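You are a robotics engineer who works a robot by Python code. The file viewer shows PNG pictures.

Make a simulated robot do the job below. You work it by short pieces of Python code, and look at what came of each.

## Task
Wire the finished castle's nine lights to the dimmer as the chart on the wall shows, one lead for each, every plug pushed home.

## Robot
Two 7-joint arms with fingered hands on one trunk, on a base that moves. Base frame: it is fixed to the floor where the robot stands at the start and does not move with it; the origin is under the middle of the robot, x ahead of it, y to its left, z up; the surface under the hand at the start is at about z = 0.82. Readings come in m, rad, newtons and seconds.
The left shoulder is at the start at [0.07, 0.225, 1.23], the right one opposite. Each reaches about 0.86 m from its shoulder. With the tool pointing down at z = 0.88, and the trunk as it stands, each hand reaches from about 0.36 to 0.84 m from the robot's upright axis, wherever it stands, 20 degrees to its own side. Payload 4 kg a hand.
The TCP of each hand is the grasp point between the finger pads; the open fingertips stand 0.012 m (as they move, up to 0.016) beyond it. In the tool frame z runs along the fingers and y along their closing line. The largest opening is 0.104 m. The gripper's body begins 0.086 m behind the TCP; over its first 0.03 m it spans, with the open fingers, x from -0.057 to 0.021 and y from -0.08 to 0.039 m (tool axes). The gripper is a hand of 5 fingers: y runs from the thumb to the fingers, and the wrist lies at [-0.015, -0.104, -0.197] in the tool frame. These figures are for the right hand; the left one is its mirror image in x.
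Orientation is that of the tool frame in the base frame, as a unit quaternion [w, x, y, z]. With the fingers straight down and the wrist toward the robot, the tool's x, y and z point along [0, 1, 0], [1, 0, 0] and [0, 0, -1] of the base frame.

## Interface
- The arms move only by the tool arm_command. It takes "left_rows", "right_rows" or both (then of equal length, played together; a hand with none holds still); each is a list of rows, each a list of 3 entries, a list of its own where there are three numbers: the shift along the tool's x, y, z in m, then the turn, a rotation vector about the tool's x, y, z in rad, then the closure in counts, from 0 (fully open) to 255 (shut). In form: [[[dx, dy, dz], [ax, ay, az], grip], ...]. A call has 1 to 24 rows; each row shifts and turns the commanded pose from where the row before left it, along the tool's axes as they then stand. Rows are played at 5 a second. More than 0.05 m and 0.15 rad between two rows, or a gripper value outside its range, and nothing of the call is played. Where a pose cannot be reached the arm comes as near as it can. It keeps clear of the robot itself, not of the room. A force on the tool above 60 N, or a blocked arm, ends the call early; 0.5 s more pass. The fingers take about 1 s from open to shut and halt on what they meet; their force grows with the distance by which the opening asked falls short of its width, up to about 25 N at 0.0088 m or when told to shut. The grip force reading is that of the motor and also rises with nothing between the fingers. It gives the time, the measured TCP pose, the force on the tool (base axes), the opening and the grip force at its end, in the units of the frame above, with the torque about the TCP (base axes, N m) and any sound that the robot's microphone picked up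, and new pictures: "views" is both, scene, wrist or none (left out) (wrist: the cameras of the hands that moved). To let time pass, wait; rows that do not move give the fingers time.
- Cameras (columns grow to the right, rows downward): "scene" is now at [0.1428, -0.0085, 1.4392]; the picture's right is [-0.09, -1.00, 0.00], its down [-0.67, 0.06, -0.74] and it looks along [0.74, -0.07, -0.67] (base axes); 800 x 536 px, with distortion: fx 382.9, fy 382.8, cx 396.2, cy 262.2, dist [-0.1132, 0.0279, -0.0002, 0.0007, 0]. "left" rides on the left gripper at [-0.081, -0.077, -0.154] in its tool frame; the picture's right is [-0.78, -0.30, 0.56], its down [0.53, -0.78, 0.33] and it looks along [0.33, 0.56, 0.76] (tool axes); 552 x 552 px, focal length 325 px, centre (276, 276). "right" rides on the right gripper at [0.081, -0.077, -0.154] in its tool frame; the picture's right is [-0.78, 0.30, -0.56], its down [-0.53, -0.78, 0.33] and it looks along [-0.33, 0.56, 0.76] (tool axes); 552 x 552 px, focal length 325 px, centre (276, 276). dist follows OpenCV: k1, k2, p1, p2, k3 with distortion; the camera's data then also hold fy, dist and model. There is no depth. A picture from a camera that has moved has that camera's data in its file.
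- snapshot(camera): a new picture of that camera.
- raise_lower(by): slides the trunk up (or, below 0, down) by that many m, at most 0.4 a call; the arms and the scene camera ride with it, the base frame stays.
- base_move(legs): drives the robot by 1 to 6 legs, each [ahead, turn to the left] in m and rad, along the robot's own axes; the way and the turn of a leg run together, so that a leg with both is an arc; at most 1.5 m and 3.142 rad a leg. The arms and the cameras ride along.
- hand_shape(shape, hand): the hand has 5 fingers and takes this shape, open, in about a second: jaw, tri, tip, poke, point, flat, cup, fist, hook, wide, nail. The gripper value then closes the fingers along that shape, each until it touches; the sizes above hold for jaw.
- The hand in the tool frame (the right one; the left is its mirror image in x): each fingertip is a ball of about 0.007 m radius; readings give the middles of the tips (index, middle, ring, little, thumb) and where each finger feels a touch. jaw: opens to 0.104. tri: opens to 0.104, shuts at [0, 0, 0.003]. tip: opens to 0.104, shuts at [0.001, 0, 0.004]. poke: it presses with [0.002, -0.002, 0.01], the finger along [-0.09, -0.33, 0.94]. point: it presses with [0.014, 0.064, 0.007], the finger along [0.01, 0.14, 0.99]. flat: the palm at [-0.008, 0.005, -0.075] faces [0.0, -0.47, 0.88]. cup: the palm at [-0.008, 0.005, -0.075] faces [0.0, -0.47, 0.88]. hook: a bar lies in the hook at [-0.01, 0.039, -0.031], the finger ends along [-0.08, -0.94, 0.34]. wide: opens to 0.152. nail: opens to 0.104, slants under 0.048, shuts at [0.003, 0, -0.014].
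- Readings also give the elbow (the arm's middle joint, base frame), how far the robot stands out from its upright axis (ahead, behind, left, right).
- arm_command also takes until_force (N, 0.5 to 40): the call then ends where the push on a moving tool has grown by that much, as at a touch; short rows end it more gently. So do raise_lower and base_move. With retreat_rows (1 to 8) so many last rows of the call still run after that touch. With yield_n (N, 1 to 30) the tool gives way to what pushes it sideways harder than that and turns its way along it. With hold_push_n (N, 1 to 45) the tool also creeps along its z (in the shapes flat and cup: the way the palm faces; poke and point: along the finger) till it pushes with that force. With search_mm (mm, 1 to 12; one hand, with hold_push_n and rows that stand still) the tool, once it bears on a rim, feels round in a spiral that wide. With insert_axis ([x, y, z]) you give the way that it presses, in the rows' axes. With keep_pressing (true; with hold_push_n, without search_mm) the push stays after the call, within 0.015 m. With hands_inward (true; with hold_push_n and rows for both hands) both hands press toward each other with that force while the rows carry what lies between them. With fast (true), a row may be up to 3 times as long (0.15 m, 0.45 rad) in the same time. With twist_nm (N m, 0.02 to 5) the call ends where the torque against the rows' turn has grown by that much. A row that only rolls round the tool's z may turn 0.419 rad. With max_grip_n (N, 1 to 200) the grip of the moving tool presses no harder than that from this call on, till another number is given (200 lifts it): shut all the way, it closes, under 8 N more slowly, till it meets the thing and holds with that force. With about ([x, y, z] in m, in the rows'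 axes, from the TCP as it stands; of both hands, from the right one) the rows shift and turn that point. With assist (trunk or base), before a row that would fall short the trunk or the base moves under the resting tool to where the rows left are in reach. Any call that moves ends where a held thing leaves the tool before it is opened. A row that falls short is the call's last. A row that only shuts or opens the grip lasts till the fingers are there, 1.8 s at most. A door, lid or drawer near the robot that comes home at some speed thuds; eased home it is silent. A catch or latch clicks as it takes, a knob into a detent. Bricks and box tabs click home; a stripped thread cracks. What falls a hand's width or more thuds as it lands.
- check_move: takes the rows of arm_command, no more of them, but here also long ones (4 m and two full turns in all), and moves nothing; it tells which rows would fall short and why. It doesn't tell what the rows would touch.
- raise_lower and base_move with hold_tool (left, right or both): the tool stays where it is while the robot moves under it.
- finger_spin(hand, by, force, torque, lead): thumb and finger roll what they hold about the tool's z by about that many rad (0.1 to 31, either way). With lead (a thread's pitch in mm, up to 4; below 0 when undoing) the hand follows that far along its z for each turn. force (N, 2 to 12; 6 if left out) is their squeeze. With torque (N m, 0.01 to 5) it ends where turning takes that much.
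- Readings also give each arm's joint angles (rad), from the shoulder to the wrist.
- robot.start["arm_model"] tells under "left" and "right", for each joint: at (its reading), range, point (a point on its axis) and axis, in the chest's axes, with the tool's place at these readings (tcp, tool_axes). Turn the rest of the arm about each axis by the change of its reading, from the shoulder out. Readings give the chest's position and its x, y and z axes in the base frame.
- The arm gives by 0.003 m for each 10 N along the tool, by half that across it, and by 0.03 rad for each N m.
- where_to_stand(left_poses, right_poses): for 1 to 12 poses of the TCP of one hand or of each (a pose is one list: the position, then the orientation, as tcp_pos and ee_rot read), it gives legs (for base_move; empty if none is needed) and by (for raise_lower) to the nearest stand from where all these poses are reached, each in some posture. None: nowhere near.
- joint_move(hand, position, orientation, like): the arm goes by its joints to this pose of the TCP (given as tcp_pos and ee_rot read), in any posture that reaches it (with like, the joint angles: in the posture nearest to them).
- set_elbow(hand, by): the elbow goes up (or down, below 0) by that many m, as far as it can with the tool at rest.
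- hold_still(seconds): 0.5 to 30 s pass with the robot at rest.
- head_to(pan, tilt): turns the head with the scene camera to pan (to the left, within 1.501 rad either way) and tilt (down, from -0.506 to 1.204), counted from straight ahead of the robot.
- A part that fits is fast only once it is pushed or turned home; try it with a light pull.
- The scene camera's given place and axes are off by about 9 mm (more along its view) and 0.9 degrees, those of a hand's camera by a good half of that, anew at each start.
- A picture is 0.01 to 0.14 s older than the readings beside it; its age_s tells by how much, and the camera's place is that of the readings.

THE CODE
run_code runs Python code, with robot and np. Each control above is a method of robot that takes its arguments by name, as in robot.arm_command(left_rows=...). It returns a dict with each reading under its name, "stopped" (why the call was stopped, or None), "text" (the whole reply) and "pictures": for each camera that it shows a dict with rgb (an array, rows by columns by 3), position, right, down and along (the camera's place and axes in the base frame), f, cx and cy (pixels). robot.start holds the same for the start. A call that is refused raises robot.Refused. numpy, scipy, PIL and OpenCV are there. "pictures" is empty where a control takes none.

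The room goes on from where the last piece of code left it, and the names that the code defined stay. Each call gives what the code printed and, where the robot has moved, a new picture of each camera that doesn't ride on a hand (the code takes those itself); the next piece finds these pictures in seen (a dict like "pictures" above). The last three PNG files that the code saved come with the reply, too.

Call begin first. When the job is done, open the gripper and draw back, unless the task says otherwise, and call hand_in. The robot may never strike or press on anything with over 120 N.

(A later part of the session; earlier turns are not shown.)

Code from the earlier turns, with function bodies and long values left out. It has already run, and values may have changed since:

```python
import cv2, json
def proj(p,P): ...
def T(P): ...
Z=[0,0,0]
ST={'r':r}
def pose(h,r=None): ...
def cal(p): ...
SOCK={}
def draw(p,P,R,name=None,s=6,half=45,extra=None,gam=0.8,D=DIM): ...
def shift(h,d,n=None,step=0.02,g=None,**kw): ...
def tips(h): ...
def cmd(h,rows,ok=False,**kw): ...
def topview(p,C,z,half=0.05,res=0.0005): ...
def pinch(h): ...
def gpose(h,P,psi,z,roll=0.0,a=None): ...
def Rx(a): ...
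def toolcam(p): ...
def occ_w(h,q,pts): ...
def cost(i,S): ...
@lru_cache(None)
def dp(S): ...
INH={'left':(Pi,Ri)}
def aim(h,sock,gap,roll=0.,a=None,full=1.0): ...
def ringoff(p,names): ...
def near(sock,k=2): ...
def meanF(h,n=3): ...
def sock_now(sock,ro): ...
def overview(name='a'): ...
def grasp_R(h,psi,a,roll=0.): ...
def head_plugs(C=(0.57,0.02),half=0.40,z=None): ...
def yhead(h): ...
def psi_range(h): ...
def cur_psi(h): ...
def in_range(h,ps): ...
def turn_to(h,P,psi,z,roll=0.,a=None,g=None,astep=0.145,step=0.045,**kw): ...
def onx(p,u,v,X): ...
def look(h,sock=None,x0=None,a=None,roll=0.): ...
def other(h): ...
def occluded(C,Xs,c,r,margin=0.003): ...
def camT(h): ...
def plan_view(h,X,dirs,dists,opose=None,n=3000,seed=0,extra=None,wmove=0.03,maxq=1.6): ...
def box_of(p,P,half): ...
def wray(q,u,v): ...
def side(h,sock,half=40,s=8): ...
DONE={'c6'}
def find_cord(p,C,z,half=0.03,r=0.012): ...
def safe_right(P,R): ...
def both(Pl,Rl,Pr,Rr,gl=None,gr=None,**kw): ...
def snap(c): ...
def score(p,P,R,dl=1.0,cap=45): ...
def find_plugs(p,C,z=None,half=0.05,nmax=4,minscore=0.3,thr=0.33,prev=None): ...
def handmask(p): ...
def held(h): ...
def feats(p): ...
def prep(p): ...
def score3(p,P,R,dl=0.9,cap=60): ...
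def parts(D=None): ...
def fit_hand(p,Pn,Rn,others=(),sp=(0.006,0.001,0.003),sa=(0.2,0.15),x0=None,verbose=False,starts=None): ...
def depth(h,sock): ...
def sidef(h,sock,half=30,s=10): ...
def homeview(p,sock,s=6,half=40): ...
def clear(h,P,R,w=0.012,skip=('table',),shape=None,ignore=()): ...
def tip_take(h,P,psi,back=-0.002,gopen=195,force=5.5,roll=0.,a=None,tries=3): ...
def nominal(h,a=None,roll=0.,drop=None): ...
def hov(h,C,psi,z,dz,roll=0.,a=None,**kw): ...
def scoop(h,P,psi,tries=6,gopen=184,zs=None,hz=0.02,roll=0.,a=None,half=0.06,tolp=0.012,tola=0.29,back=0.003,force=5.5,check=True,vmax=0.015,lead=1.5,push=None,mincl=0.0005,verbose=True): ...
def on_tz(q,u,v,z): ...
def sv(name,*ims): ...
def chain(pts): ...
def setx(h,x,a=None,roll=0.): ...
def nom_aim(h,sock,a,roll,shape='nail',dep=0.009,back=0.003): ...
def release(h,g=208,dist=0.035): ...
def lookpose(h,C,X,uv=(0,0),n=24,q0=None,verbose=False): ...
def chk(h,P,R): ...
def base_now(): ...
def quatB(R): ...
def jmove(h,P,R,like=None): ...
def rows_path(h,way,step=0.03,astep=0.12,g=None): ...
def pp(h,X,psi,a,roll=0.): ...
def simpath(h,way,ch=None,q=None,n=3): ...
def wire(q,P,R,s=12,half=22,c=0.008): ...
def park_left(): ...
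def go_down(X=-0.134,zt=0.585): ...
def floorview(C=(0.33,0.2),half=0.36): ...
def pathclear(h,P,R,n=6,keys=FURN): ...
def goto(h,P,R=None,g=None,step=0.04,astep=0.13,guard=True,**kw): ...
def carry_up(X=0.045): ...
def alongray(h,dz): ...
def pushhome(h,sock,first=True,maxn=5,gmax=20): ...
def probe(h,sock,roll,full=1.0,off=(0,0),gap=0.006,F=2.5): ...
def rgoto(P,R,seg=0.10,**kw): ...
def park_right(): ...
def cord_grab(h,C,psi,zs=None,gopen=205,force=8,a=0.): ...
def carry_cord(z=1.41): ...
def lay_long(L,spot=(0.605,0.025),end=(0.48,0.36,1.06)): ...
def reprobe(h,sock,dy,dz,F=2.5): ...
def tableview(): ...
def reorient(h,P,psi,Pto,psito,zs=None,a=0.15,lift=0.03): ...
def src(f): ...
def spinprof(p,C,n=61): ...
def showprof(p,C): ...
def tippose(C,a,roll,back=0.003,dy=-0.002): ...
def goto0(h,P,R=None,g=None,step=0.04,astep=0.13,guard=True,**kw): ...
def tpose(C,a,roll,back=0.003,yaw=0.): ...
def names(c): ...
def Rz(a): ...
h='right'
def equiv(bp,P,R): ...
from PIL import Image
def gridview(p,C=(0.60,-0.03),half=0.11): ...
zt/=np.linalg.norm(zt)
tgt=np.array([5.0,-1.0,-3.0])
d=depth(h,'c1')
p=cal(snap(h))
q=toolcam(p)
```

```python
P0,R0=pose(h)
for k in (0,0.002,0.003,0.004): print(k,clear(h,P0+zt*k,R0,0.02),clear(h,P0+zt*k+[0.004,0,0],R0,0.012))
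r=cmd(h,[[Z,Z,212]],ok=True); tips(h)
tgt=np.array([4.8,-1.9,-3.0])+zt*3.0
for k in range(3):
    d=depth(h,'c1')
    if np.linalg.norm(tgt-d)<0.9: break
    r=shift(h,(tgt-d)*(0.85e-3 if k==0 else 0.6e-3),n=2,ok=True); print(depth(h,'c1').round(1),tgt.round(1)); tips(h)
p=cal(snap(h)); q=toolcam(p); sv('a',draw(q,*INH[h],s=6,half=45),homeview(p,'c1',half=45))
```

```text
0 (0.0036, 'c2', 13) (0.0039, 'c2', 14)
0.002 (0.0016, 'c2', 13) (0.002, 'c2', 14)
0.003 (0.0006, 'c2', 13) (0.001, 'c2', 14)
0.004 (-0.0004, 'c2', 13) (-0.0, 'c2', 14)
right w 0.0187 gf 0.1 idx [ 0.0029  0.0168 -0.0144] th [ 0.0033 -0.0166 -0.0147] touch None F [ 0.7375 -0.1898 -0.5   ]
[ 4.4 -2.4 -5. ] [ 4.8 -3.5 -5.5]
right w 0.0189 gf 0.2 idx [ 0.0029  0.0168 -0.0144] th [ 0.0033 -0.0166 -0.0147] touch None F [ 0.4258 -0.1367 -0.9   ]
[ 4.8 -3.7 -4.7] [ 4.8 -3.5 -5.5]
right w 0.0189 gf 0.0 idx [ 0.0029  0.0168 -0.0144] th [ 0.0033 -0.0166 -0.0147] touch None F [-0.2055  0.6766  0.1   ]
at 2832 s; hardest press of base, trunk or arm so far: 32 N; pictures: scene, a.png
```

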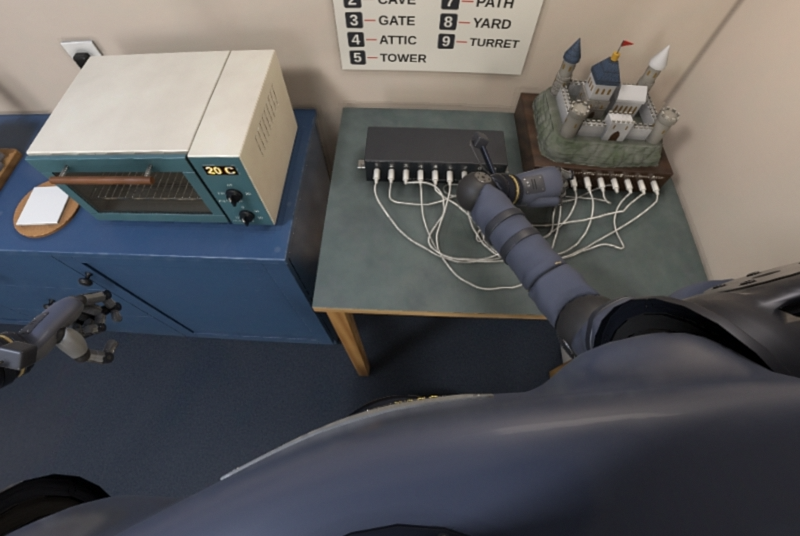

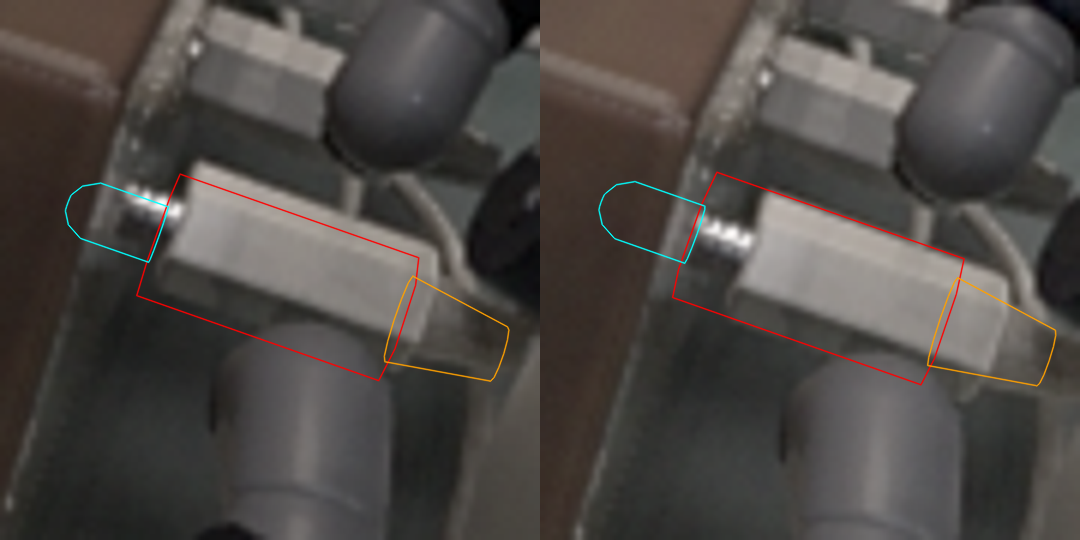

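```python
r=cmd(h,[[Z,Z,255]]*3,max_grip_n=7,ok=True); tips(h); print(depth(h,'c1').round(1))
p=cal(snap(h)); q=toolcam(p); sv('a',draw(q,*INH[h],s=6,half=45),homeview(p,'c1',half=45))
```

```text
right w 0.0061 gf 6.5 idx [ 0.0036  0.0092 -0.0146] th [ 0.0022 -0.013  -0.0151] touch [[0.0035, 0.0035, -0.0143], None, None, None, [0.004, -0.0086, -0.0152]] F [ 0.2124  1.2469 -0.1   ]
[ 4.7 -3.6 -4.6]
at 2835 s; hardest press of base, trunk or arm so far: 32 N; pictures: scene, a.png
```

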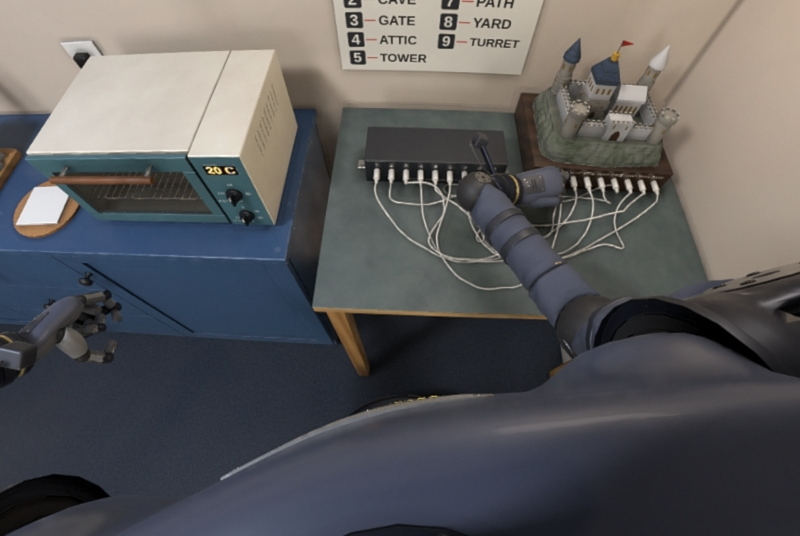

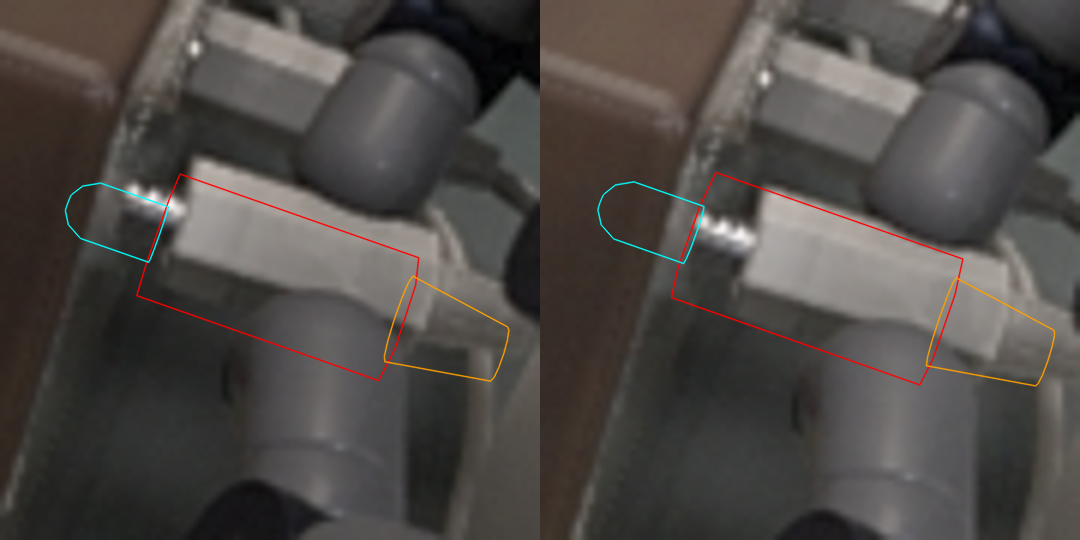

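```python
r=shift(h,[0.005,0.0003,0.0],n=7,until_force=6,ok=True,max_grip_n=12); print(bool(r['stopped']),r.get('heard'),depth(h,'c1').round(1)); tips(h)
ok=pushhome(h,'c1',first=False,maxn=1,gmax=17); print(ok); tips(h)
p=cal(snap(h)); q=toolcam(p); sv('a',draw(q,*INH[h],s=6,half=45),homeview(p,'c1',half=45))
```

```text
True None [ 5.3 -3.7 -4.9]
right w 0.0055 gf 12.1 idx [ 0.0038  0.0076 -0.0138] th [ 0.0022 -0.013  -0.0151] touch [[0.0034, 0.0047, -0.0145], None, None, None, [0.0017, -0.0077, -0.0148]] F [-2.2048 -0.1376  0.6   ]
0 True None [-3.6  1.1  1.2] [ 6.5 -4.  -6.2] 0.0055
False
right w 0.0055 gf 16.9 idx [ 0.0038  0.0076 -0.0138] th [ 0.0019 -0.0117 -0.0157] touch [[0.0032, 0.0039, -0.0133], None, None, None, [0.0027, -0.0081, -0.0154]] F [-3.6041  1.0631  1.2   ]
at 2838 s; hardest press of base, trunk or arm so far: 32 N; pictures: scene, a.png
```

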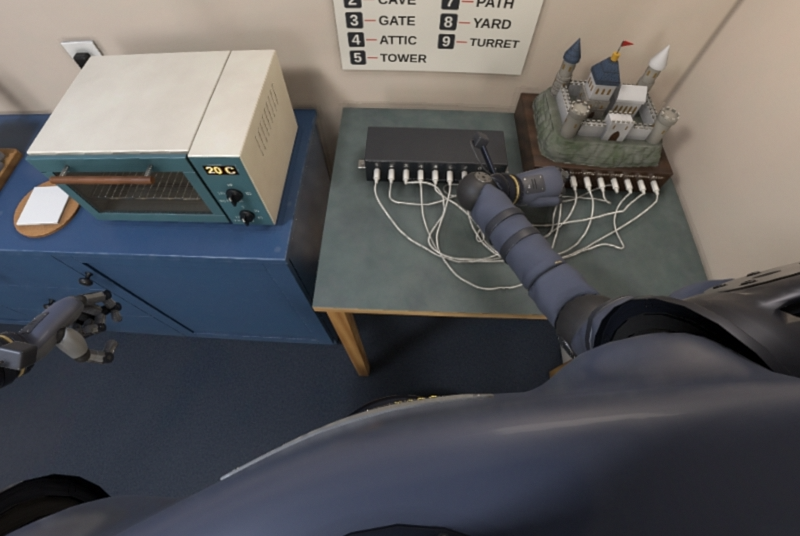

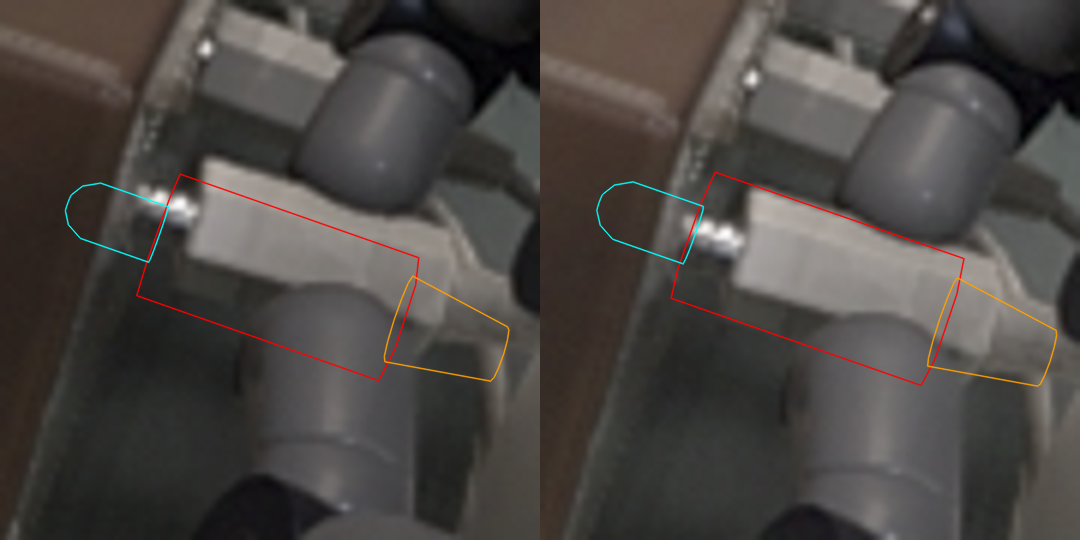

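```python
r=shift(h,[0.0,0.001,0.0012],n=2,ok=True); print(depth(h,'c1').round(1)); tips(h)
ok=pushhome(h,'c1',first=False,maxn=2,gmax=19); print(ok); tips(h)
p=cal(snap(h)); q=toolcam(p); sv('a',draw(q,*INH[h],s=6,half=45),homeview(p,'c1',half=45))
```

```text
[ 6.8 -4.4 -4.9]
right w 0.0051 gf 17.2 idx [ 0.0038  0.0076 -0.0138] th [ 0.0017 -0.0124 -0.0157] touch [[0.003, 0.0041, -0.0132], None, None, None, [0.0027, -0.0076, -0.0138]] F [-4.8963  0.2568  0.3   ]
0 False None [-10.6   0.1  -1.6] [ 7.3 -3.2 -4.2] 0.0051
1 False snap [-10.5   2.7  -0.5] [11.9 -2.5 -4. ] 0.0051
True
right w 0.0051 gf 18.8 idx [ 0.0038  0.0076 -0.0138] th [ 0.0017 -0.0124 -0.0157] touch [[0.0031, 0.0038, -0.0143], None, None, None, [0.0026, -0.0074, -0.0142]] F [-10.5385   2.7257  -0.5   ]
at 2842 s; hardest press of base, trunk or arm so far: 32 N; pictures: scene, a.png
```

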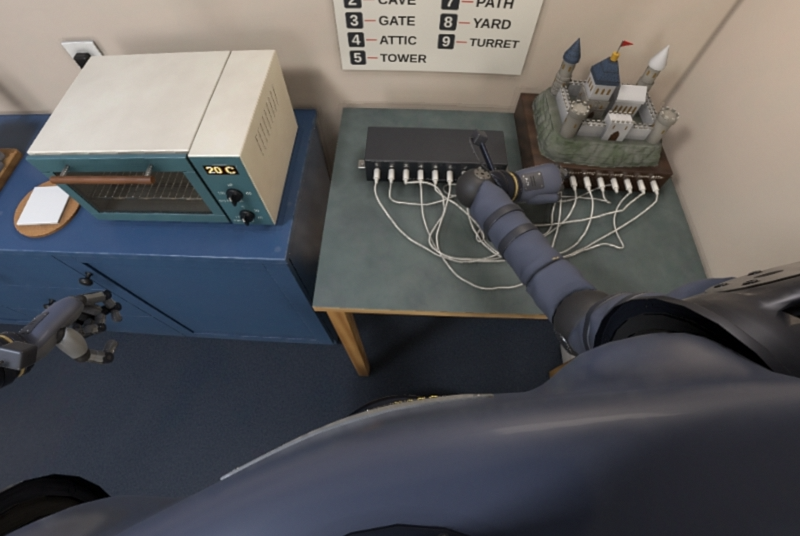

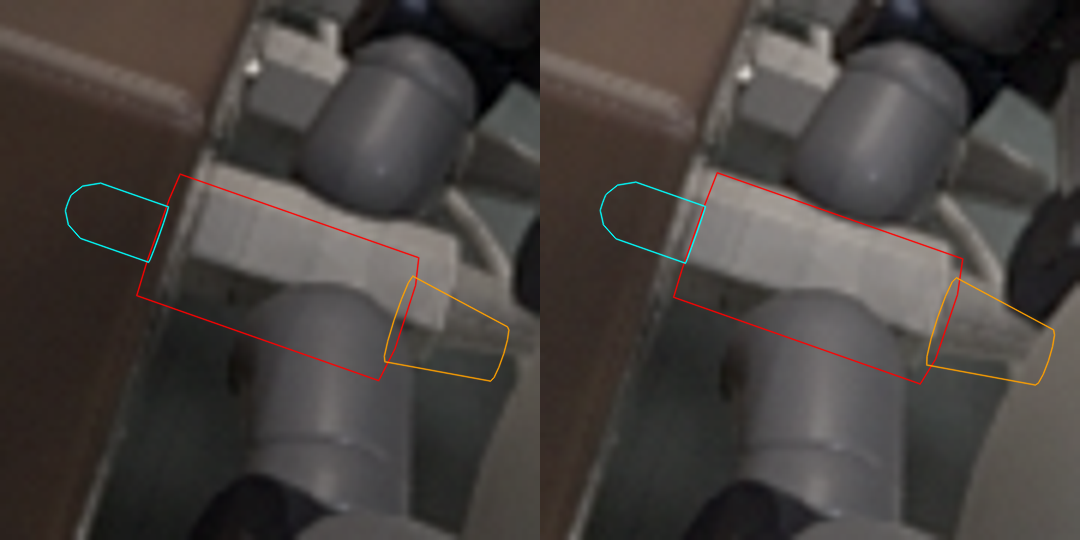

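```python
release(h,g=210); DONE.add('c1')
r=shift(h,[-0.03,0,0.03],n=2,ok=True); tips(h)
p=cal(snap(h)); sv('a',homeview(p,'c1',half=60))
Image.fromarray(p['rgb']).resize((1104,1104),Image.BICUBIC).save('b.png')
```

```text
right w 0.0184 gf 0.1 idx [ 0.0029  0.0156 -0.0131] th [ 0.0033 -0.0185 -0.0151] touch None F [-0.1519 -0.327   0.3   ]
right w 0.0182 gf 0.1 idx [ 0.0029  0.0156 -0.0131] th [ 0.0022 -0.0177 -0.0154] touch None F [-0.3879  0.5473  0.2   ]
at 2845 s; hardest press of base, trunk or arm so far: 32 N; pictures: scene, a.png, b.png
```

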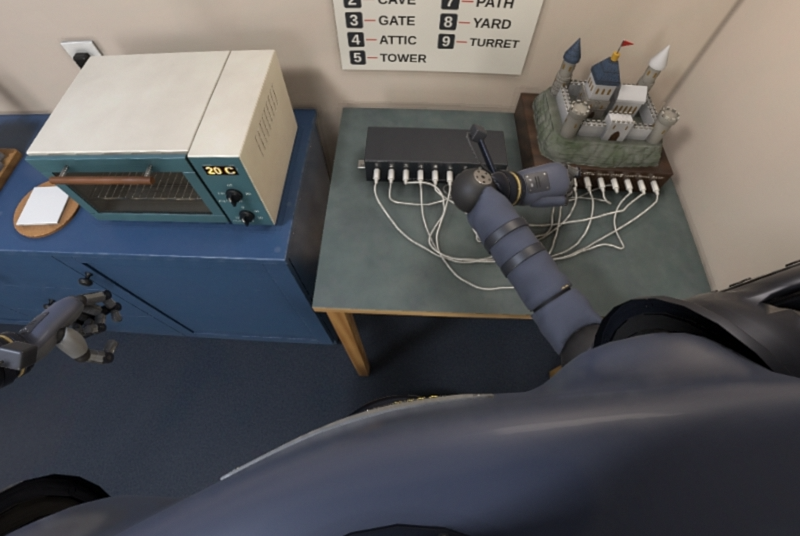

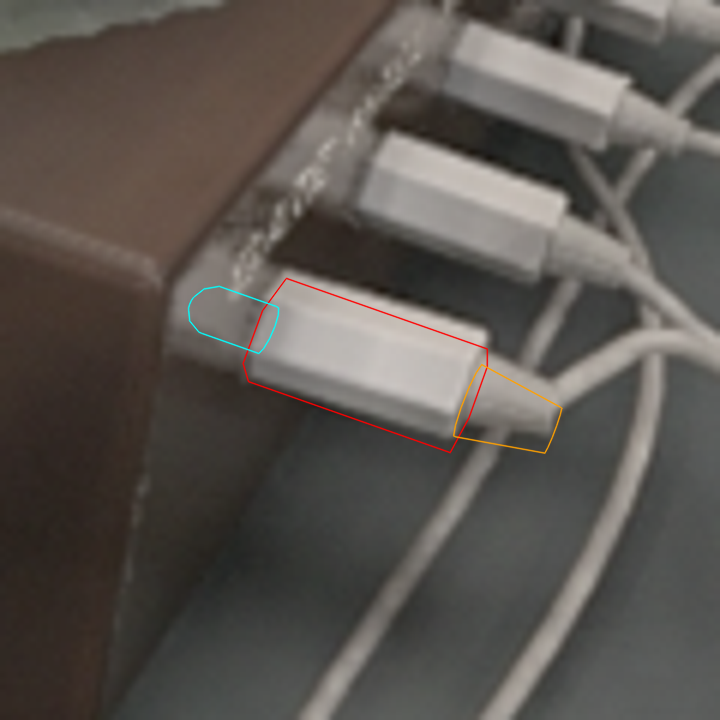

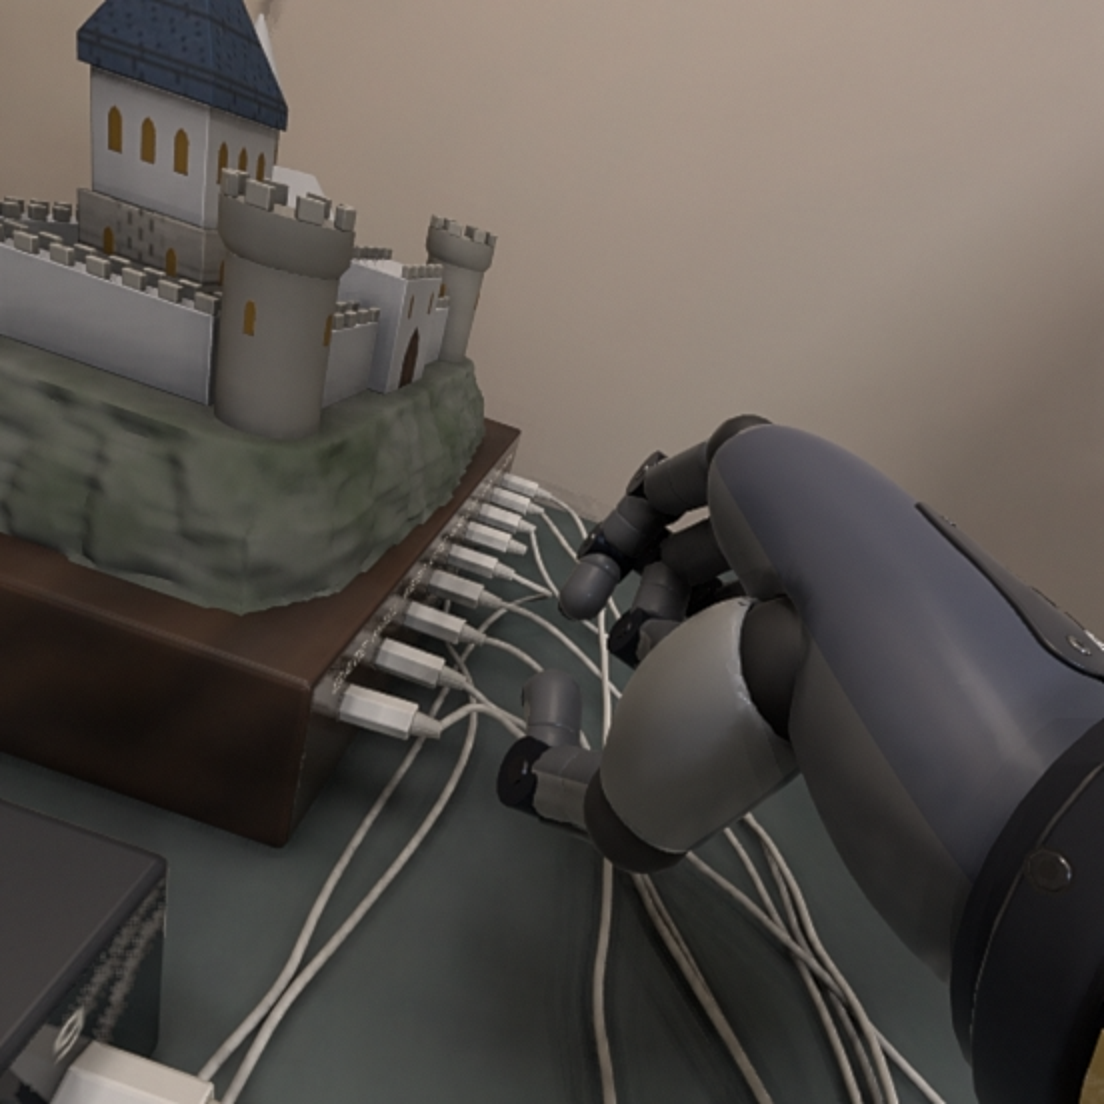

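```python
r=shift(h,[-0.02,0,0.02],n=2,ok=True)
VIEWS=[]
for (x,y) in [(0.635,-0.14),(0.635,-0.06),(0.635,0.03),(0.635,0.12),(0.635,0.21)]:
    Pg,Rg=gpose(h,(x,y),0.0,0.915,0.0,0.4)
    c=clear(h,Pg,Rg,0.03)
    if c[0]<0.015: print('skip',x,y,c); continue
    goto(h,Pg,Rg); p=cal(snap(h)); VIEWS.append(p); print(x,y,c,p['position'].round(3),T(ST['r'][h+'_elbow']).round(3))
def tile(sock,p,half=0.024,res=0.00016):
    S=SOCK[sock]; im,XX,YY=topview(p,(S[0]-0.014,S[1]),S[2],half,res); im=im[:,int(im.shape[1]*0.2):int(im.shape[1]*0.8)].copy()
    cv2.putText(im,sock,(4,16),cv2.FONT_HERSHEY_PLAIN,1.2,(255,220,0),1)
    for dx in (0,-0.024):
        yy=int((half-(dx+0.014))/res); cv2.line(im,(0,yy),(22,yy),(255,0,0),1); cv2.line(im,(im.shape[1]-22,yy),(im.shape[1],yy),(255,0,0),1)
    return im
def best(sock):
    o=[]
    for p in VIEWS:
        uv=proj(p,SOCK[sock][None]-[0.012,0,0])[0]
        if 25<uv[0]<345 and 25<uv[1]<527: o.append((abs(p['position'][1]-SOCK[sock][1]-0.02),id(p),p))
    return min(o)[2]
rowd=np.hstack([tile('d%d'%i,best('d%d'%i)) for i in range(1,10)]); rowc=np.hstack([tile('c%d'%i,best('c%d'%i)) for i in range(1,10)])
Image.fromarray(np.vstack([rowd,rowc])).save('a.png')
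Image.fromarray(np.hstack([VIEWS[0]['rgb'],VIEWS[-2]['rgb']])).resize((1656,828),Image.BICUBIC).save('b.png')
```

```text
0.635 -0.14 (0.0544, 'c5', 12) [ 0.653 -0.061  1.08 ] [ 0.249 -0.064  1.008]
0.635 -0.06 (0.0536, 'c1', 0) [0.652 0.021 1.079] [ 0.257 -0.025  0.993]
0.635 0.03 (0.0546, 'd9', 1) [0.649 0.109 1.079] [0.272 0.014 0.99 ]
0.635 0.12 (0.0537, 'd8', 12) [0.649 0.199 1.08 ] [0.288 0.069 0.995]
0.635 0.21 (0.0534, 'd4', 0) [0.652 0.288 1.078] [0.326 0.101 1.016]
at 2852 s; hardest press of base, trunk or arm so far: 32 N; pictures: scene, a.png, b.png
```

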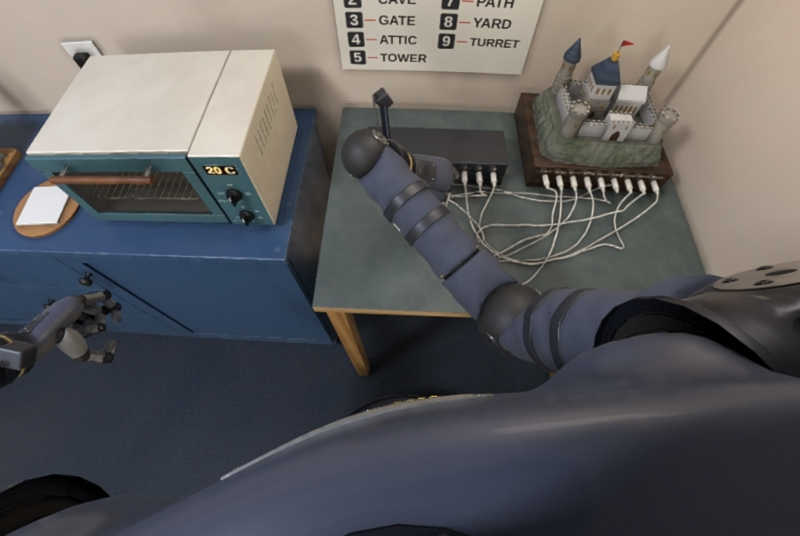

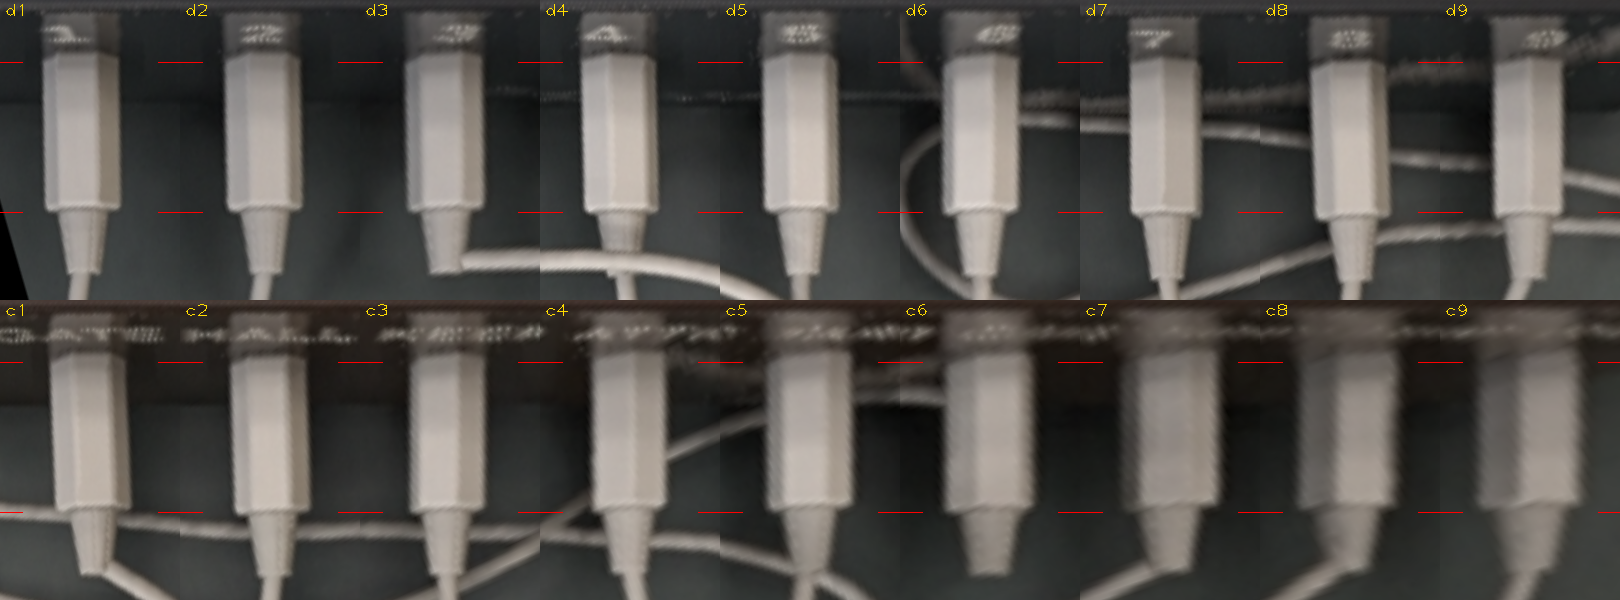

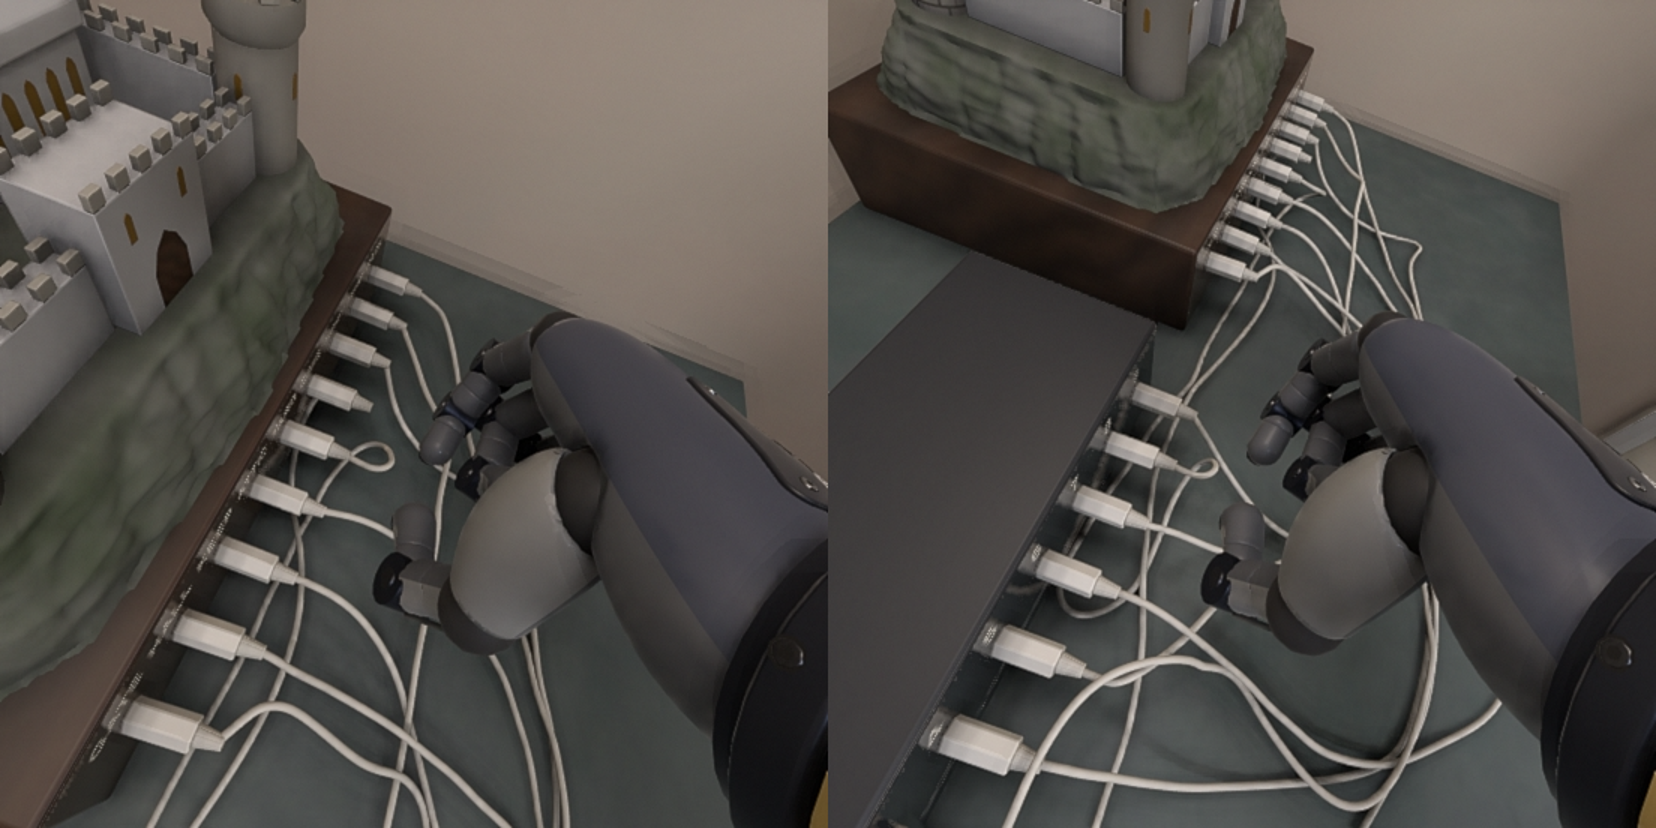

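```python
OV=[]
for (x,y,z,hd) in [(0.54,0.10,0.99,25),(0.53,-0.03,0.99,45),(0.52,-0.15,0.99,35)]:
    turn_to(h,(x,y),np.radians(hd),z); p=cal(snap(h)); OV.append(p); print(p['position'].round(3),T(ST['r'][h+'_elbow']).round(3))
for n,p in zip('abc',OV): Image.fromarray(p['rgb']).resize((1380,1380),Image.BICUBIC).save(n+'.png')
```

```text
Traceback (most recent call last):
  File "code400", line 3, in <module>
    turn_to(h,(x,y),np.radians(hd),z); p=cal(snap(h)); OV.append(p); print(p['position'].round(3),T(ST['r'][h+'_elbow']).round(3))
                                         ~~~^^^^^^^^^
  File "code14", line 7, in cal
    def cal(p): return corr(setH(p,best(p)),XCAL[p['cam']])
                                   ~~~~^^^
  File "code399", line 17, in best
    uv=proj(p,SOCK[sock][None]-[0.012,0,0])[0]
              ~~~~^^^^^^
TypeError: unhashable type: 'dict'
at 2853 s; hardest press of base, trunk or arm so far: 32 N; pictures: scene
```

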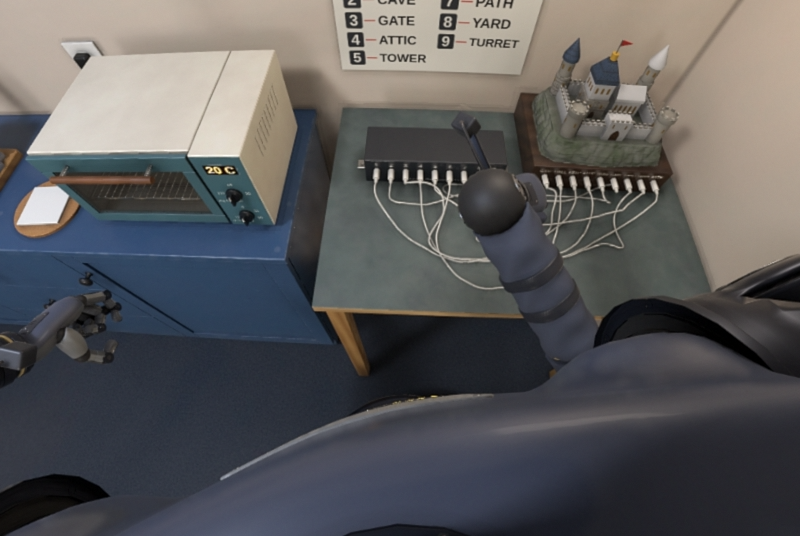

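```python
OV=[snap(h)]
for (x,y,z,hd) in [(0.53,-0.03,0.99,45),(0.50,-0.15,0.99,35)]:
    turn_to(h,(x,y),np.radians(hd),z); p=snap(h); OV.append(p); print(p['position'].round(3),T(ST['r'][h+'_elbow']).round(3))
for n,p in zip('abc',OV): Image.fromarray(p['rgb']).resize((1380,1380),Image.BICUBIC).save(n+'.png')
```

```text
[0.492 0.037 1.151] [ 0.137 -0.156  1.052]
[ 0.472 -0.078  1.15 ] [ 0.069 -0.167  1.092]
at 2856 s; hardest press of base, trunk or arm so far: 32 N; pictures: scene, a.png, b.png, c.png
```

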